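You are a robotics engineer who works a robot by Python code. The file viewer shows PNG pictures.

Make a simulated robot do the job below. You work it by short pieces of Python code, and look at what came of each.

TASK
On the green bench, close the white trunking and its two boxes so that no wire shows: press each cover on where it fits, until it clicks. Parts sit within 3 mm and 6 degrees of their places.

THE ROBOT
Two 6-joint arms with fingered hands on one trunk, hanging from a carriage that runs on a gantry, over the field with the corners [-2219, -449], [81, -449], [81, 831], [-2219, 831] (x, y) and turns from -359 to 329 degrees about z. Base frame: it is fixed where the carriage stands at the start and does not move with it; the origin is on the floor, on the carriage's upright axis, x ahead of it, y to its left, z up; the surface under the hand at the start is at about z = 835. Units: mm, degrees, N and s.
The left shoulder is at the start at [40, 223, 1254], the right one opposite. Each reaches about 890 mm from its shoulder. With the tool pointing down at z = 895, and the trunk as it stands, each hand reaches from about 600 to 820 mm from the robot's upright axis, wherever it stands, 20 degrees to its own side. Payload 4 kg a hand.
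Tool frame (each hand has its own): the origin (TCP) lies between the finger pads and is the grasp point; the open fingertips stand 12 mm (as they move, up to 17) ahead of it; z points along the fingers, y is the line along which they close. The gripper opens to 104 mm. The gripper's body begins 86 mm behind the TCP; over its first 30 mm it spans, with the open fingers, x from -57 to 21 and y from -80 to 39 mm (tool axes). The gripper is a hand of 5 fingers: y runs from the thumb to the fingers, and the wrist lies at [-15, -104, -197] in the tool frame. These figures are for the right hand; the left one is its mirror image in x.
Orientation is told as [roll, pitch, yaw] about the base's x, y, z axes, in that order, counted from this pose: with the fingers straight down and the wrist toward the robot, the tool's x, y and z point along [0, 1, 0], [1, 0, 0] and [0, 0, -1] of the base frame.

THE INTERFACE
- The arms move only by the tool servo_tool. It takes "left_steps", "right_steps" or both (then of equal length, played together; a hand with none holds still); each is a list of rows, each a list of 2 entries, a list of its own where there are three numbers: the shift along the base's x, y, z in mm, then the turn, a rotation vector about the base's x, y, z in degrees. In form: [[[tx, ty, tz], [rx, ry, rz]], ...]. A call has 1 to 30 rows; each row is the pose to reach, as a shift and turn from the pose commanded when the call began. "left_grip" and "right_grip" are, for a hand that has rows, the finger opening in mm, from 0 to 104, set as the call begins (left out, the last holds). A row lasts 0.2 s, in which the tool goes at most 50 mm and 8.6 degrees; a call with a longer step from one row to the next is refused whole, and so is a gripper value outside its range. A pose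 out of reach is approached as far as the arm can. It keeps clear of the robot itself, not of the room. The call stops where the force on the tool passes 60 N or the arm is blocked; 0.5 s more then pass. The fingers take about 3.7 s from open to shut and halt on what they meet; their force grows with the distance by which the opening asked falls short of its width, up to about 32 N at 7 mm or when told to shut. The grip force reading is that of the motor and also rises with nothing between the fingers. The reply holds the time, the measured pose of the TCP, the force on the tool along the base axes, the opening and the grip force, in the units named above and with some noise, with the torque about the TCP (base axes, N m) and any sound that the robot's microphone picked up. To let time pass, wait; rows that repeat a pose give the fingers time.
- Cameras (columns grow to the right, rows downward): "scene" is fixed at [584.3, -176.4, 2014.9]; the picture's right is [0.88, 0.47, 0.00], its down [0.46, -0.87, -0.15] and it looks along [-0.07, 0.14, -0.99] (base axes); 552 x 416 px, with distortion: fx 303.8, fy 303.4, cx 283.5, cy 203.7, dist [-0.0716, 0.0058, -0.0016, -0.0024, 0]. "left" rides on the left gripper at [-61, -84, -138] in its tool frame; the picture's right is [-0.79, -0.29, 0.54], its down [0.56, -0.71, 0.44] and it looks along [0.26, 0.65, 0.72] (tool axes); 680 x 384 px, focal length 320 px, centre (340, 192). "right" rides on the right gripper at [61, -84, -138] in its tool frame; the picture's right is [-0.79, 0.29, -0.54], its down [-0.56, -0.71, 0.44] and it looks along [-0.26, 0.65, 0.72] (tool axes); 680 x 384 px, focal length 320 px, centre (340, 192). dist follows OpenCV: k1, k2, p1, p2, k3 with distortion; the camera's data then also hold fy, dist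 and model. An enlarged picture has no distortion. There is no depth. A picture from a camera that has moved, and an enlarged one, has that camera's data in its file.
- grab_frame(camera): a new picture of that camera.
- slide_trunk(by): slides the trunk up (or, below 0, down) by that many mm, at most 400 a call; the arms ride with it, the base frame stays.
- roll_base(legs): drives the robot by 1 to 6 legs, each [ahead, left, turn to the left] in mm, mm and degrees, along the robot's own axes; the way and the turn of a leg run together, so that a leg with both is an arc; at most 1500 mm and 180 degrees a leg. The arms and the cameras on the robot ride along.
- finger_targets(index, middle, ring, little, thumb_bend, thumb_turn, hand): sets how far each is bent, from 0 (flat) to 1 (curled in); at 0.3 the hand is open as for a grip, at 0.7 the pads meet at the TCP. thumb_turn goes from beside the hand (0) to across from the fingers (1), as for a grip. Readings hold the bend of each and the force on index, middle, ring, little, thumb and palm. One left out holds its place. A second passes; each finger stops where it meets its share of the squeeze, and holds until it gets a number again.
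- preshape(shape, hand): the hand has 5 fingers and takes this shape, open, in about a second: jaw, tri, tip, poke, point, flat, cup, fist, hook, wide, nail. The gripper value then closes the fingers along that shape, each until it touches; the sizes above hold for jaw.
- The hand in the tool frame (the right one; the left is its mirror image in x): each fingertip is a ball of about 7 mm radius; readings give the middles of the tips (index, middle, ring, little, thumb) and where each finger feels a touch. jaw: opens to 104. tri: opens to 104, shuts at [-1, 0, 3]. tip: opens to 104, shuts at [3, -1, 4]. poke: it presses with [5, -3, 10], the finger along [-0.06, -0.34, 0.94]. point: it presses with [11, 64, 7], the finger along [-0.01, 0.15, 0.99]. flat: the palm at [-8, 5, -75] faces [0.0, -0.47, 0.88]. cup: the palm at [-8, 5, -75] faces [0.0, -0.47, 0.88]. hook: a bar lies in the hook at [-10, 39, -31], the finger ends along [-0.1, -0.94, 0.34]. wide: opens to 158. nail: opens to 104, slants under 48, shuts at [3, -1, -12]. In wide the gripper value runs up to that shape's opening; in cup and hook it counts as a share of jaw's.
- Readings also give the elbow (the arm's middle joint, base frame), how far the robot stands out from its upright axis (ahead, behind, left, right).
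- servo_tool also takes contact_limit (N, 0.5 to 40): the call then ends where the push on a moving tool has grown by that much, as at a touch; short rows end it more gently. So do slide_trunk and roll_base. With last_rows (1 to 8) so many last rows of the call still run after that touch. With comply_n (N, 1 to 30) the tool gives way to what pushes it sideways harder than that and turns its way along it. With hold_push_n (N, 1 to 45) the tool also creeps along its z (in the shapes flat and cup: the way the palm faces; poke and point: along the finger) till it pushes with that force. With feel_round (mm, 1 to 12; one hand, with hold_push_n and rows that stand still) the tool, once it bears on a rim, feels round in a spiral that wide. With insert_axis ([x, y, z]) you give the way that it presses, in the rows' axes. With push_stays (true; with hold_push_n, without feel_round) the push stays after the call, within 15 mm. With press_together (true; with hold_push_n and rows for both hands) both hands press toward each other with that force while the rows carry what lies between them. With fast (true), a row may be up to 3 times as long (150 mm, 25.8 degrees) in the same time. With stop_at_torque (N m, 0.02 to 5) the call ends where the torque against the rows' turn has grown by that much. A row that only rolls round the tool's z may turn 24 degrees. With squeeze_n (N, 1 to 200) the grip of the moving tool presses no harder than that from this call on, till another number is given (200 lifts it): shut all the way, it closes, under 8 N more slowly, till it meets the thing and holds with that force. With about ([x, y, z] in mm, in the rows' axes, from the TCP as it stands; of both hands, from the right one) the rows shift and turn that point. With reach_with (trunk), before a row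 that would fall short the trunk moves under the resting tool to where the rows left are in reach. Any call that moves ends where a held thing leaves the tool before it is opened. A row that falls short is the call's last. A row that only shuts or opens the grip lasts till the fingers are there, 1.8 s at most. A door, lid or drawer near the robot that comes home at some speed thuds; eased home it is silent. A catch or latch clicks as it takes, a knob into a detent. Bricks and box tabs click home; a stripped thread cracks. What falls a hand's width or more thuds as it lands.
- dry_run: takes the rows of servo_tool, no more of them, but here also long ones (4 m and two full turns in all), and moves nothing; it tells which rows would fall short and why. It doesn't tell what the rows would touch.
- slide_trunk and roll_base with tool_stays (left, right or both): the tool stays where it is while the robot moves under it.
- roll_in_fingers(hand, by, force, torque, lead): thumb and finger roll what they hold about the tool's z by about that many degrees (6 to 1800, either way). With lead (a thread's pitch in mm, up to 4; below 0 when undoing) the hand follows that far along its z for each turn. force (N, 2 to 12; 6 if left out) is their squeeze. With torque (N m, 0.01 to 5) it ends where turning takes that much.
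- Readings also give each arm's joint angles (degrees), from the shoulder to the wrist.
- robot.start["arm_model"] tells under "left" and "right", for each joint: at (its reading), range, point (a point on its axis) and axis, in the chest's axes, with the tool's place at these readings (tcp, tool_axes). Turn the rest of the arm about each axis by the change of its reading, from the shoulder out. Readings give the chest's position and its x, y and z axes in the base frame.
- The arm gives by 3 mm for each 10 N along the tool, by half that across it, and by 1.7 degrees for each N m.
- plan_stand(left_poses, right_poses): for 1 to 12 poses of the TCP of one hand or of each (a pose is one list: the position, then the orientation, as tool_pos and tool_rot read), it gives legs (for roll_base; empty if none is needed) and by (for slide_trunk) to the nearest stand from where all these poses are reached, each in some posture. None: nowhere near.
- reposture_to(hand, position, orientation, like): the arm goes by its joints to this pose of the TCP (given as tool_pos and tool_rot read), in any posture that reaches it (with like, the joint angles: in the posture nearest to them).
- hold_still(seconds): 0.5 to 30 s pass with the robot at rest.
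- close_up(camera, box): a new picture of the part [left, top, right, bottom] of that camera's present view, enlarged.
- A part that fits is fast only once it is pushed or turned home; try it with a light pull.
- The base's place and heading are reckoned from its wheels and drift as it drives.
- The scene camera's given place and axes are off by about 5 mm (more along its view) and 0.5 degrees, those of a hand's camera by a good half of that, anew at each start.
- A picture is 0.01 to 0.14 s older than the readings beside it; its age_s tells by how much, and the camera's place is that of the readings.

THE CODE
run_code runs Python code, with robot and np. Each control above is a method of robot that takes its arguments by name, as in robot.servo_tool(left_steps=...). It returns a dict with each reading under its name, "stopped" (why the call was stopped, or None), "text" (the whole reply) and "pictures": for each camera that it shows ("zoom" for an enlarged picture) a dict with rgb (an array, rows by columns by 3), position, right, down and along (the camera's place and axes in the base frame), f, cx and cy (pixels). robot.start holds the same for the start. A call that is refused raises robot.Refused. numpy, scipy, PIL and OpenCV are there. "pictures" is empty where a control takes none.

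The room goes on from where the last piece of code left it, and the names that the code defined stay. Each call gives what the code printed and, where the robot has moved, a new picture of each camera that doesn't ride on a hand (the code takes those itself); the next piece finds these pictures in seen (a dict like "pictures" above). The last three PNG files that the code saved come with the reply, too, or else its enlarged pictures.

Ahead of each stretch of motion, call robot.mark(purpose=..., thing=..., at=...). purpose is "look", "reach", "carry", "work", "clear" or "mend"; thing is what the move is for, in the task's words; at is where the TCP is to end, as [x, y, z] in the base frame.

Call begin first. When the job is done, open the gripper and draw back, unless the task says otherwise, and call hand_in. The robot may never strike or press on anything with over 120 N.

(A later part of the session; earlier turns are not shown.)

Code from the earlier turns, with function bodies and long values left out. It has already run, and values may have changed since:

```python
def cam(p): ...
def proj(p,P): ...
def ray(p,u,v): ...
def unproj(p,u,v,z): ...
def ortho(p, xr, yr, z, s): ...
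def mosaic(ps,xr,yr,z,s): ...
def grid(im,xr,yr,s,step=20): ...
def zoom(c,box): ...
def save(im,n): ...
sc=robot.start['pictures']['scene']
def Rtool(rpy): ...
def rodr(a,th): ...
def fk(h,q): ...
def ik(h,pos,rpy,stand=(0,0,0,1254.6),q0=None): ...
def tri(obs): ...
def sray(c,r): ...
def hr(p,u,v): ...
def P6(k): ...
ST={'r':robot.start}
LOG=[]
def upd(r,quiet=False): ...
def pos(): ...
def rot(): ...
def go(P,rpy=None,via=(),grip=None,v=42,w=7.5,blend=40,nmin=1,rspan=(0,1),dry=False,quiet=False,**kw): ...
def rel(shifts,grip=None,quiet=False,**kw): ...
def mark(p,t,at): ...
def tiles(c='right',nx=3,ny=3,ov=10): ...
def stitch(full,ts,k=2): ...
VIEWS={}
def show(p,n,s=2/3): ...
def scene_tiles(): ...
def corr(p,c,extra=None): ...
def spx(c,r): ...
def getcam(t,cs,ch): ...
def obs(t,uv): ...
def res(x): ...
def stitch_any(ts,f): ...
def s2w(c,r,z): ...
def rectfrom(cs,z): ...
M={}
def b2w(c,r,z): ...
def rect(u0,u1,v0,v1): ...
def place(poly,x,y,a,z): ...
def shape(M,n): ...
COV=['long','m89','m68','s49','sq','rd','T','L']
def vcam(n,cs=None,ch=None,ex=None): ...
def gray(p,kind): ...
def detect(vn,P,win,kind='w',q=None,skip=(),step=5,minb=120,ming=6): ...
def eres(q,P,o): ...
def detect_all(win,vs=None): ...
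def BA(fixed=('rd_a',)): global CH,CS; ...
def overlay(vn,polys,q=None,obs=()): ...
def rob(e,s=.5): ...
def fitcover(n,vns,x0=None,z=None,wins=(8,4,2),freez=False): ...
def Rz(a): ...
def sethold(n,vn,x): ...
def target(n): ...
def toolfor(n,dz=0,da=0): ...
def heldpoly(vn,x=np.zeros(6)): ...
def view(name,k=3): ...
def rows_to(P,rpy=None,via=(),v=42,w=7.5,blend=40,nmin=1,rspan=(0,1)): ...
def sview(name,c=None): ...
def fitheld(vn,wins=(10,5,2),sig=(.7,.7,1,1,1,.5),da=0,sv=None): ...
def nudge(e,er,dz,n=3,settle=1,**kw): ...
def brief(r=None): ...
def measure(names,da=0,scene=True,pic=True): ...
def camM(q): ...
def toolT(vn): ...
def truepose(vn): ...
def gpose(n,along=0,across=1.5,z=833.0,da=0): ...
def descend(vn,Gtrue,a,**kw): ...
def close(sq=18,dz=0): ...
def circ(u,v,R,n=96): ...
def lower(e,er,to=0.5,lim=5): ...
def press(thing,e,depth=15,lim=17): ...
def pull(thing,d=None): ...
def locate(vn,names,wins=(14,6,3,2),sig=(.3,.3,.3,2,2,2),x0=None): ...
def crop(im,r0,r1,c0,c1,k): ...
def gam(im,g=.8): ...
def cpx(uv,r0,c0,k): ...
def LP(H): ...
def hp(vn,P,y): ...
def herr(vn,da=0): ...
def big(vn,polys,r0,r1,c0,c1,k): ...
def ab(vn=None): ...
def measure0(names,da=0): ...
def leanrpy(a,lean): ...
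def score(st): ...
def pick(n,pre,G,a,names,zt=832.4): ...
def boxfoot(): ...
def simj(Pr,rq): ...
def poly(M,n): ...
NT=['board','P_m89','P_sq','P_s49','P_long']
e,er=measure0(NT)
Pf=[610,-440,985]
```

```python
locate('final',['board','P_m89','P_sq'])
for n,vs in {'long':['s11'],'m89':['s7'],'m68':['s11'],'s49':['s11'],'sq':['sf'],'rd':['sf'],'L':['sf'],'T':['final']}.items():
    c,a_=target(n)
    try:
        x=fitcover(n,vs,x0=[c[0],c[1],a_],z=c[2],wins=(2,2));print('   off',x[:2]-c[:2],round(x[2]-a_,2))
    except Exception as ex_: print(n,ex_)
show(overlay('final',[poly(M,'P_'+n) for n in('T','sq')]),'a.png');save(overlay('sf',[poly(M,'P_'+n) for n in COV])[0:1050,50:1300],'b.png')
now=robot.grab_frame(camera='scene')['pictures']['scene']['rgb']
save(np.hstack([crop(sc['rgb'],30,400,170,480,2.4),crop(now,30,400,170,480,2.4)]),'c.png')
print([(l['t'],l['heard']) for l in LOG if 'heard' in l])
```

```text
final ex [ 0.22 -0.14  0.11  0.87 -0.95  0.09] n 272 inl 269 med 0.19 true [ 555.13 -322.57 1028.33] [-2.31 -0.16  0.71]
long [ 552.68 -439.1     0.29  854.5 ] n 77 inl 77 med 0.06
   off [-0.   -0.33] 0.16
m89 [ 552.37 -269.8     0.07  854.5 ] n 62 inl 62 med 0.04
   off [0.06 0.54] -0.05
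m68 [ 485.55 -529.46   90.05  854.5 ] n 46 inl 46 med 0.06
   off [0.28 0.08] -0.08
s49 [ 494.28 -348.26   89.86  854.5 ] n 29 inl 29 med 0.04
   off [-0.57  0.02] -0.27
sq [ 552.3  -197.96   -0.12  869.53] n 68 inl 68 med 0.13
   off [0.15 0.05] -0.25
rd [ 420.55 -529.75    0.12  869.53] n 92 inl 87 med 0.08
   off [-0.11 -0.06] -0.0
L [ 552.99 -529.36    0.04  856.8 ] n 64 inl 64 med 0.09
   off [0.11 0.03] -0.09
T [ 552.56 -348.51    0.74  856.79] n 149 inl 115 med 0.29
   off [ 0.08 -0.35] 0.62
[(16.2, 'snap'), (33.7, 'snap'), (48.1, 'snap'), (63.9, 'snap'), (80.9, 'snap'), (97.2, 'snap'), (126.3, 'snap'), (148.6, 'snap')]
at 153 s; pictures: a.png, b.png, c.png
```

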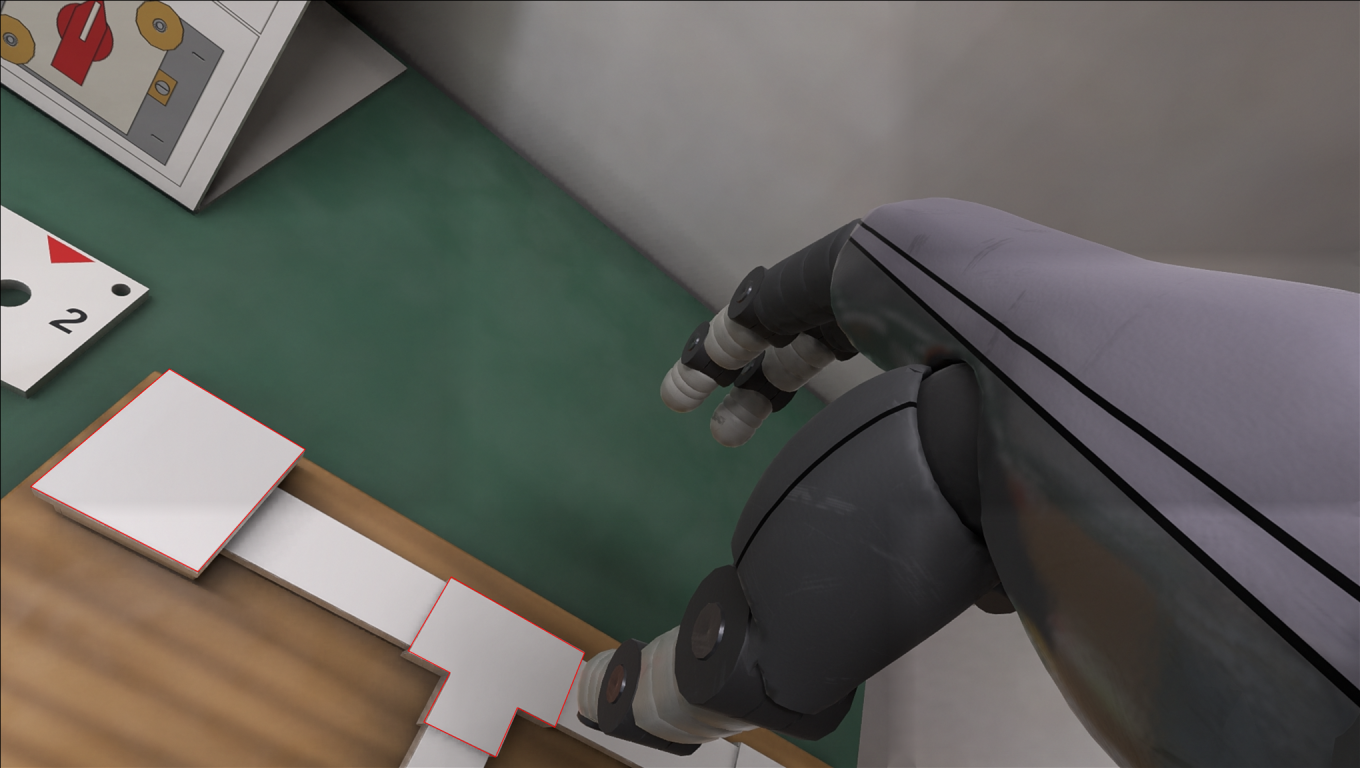

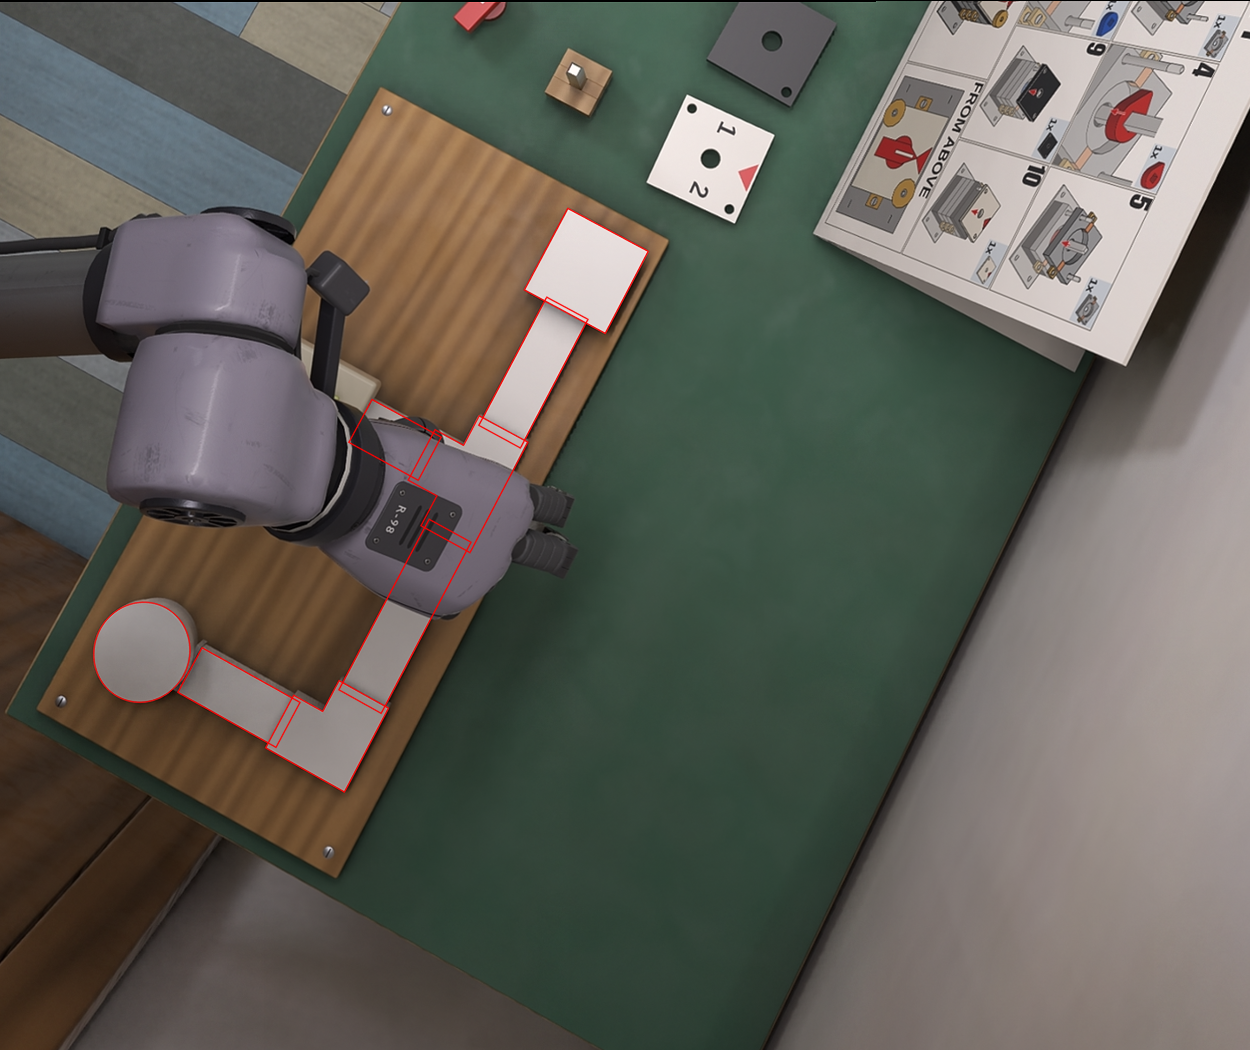

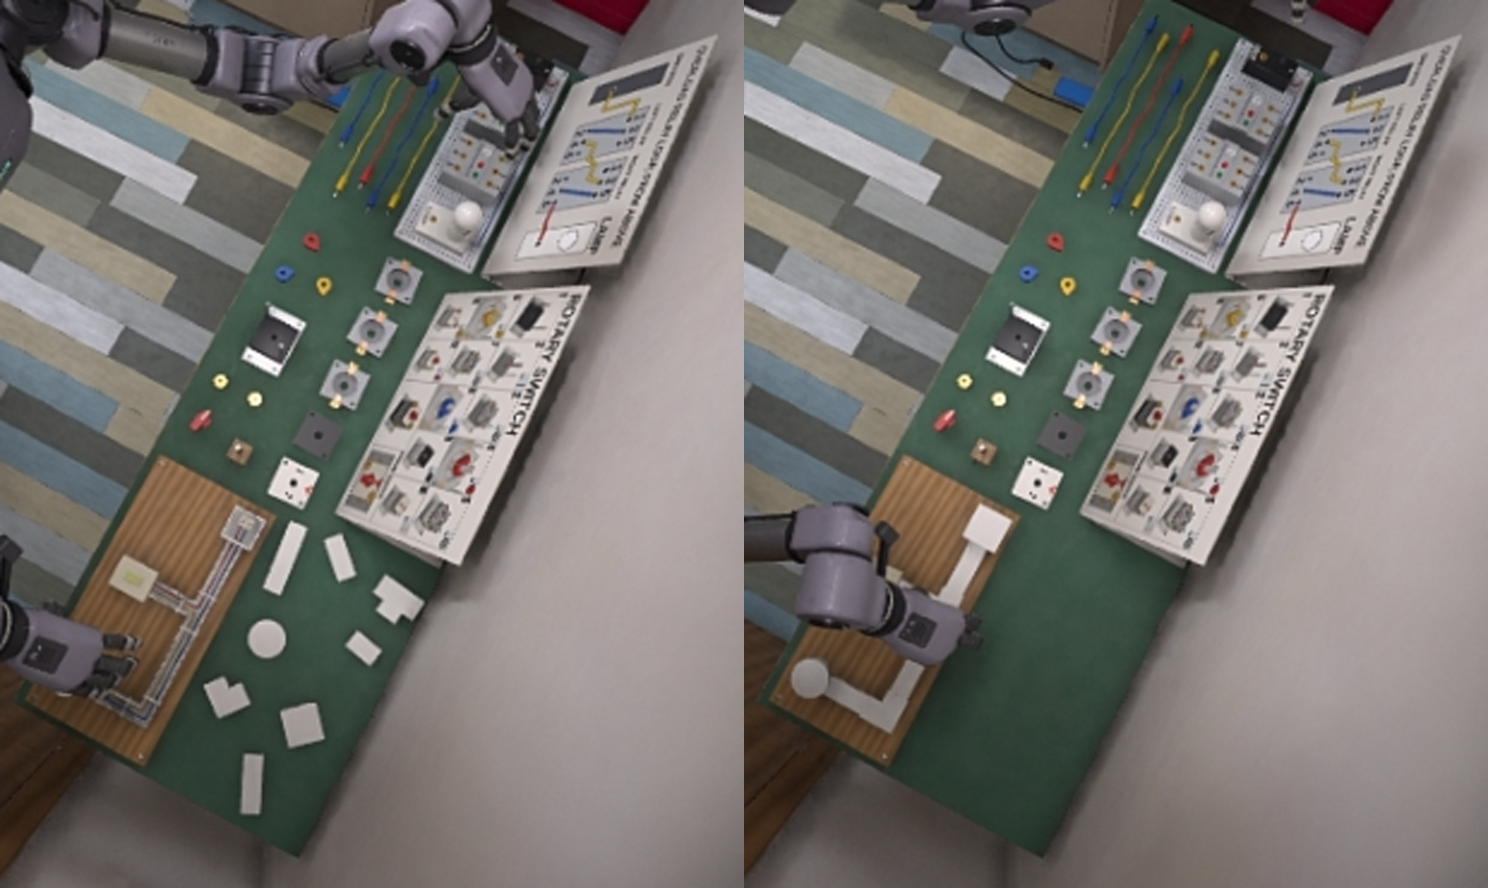

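Request:
hand_in()

```text
Handed in.
```

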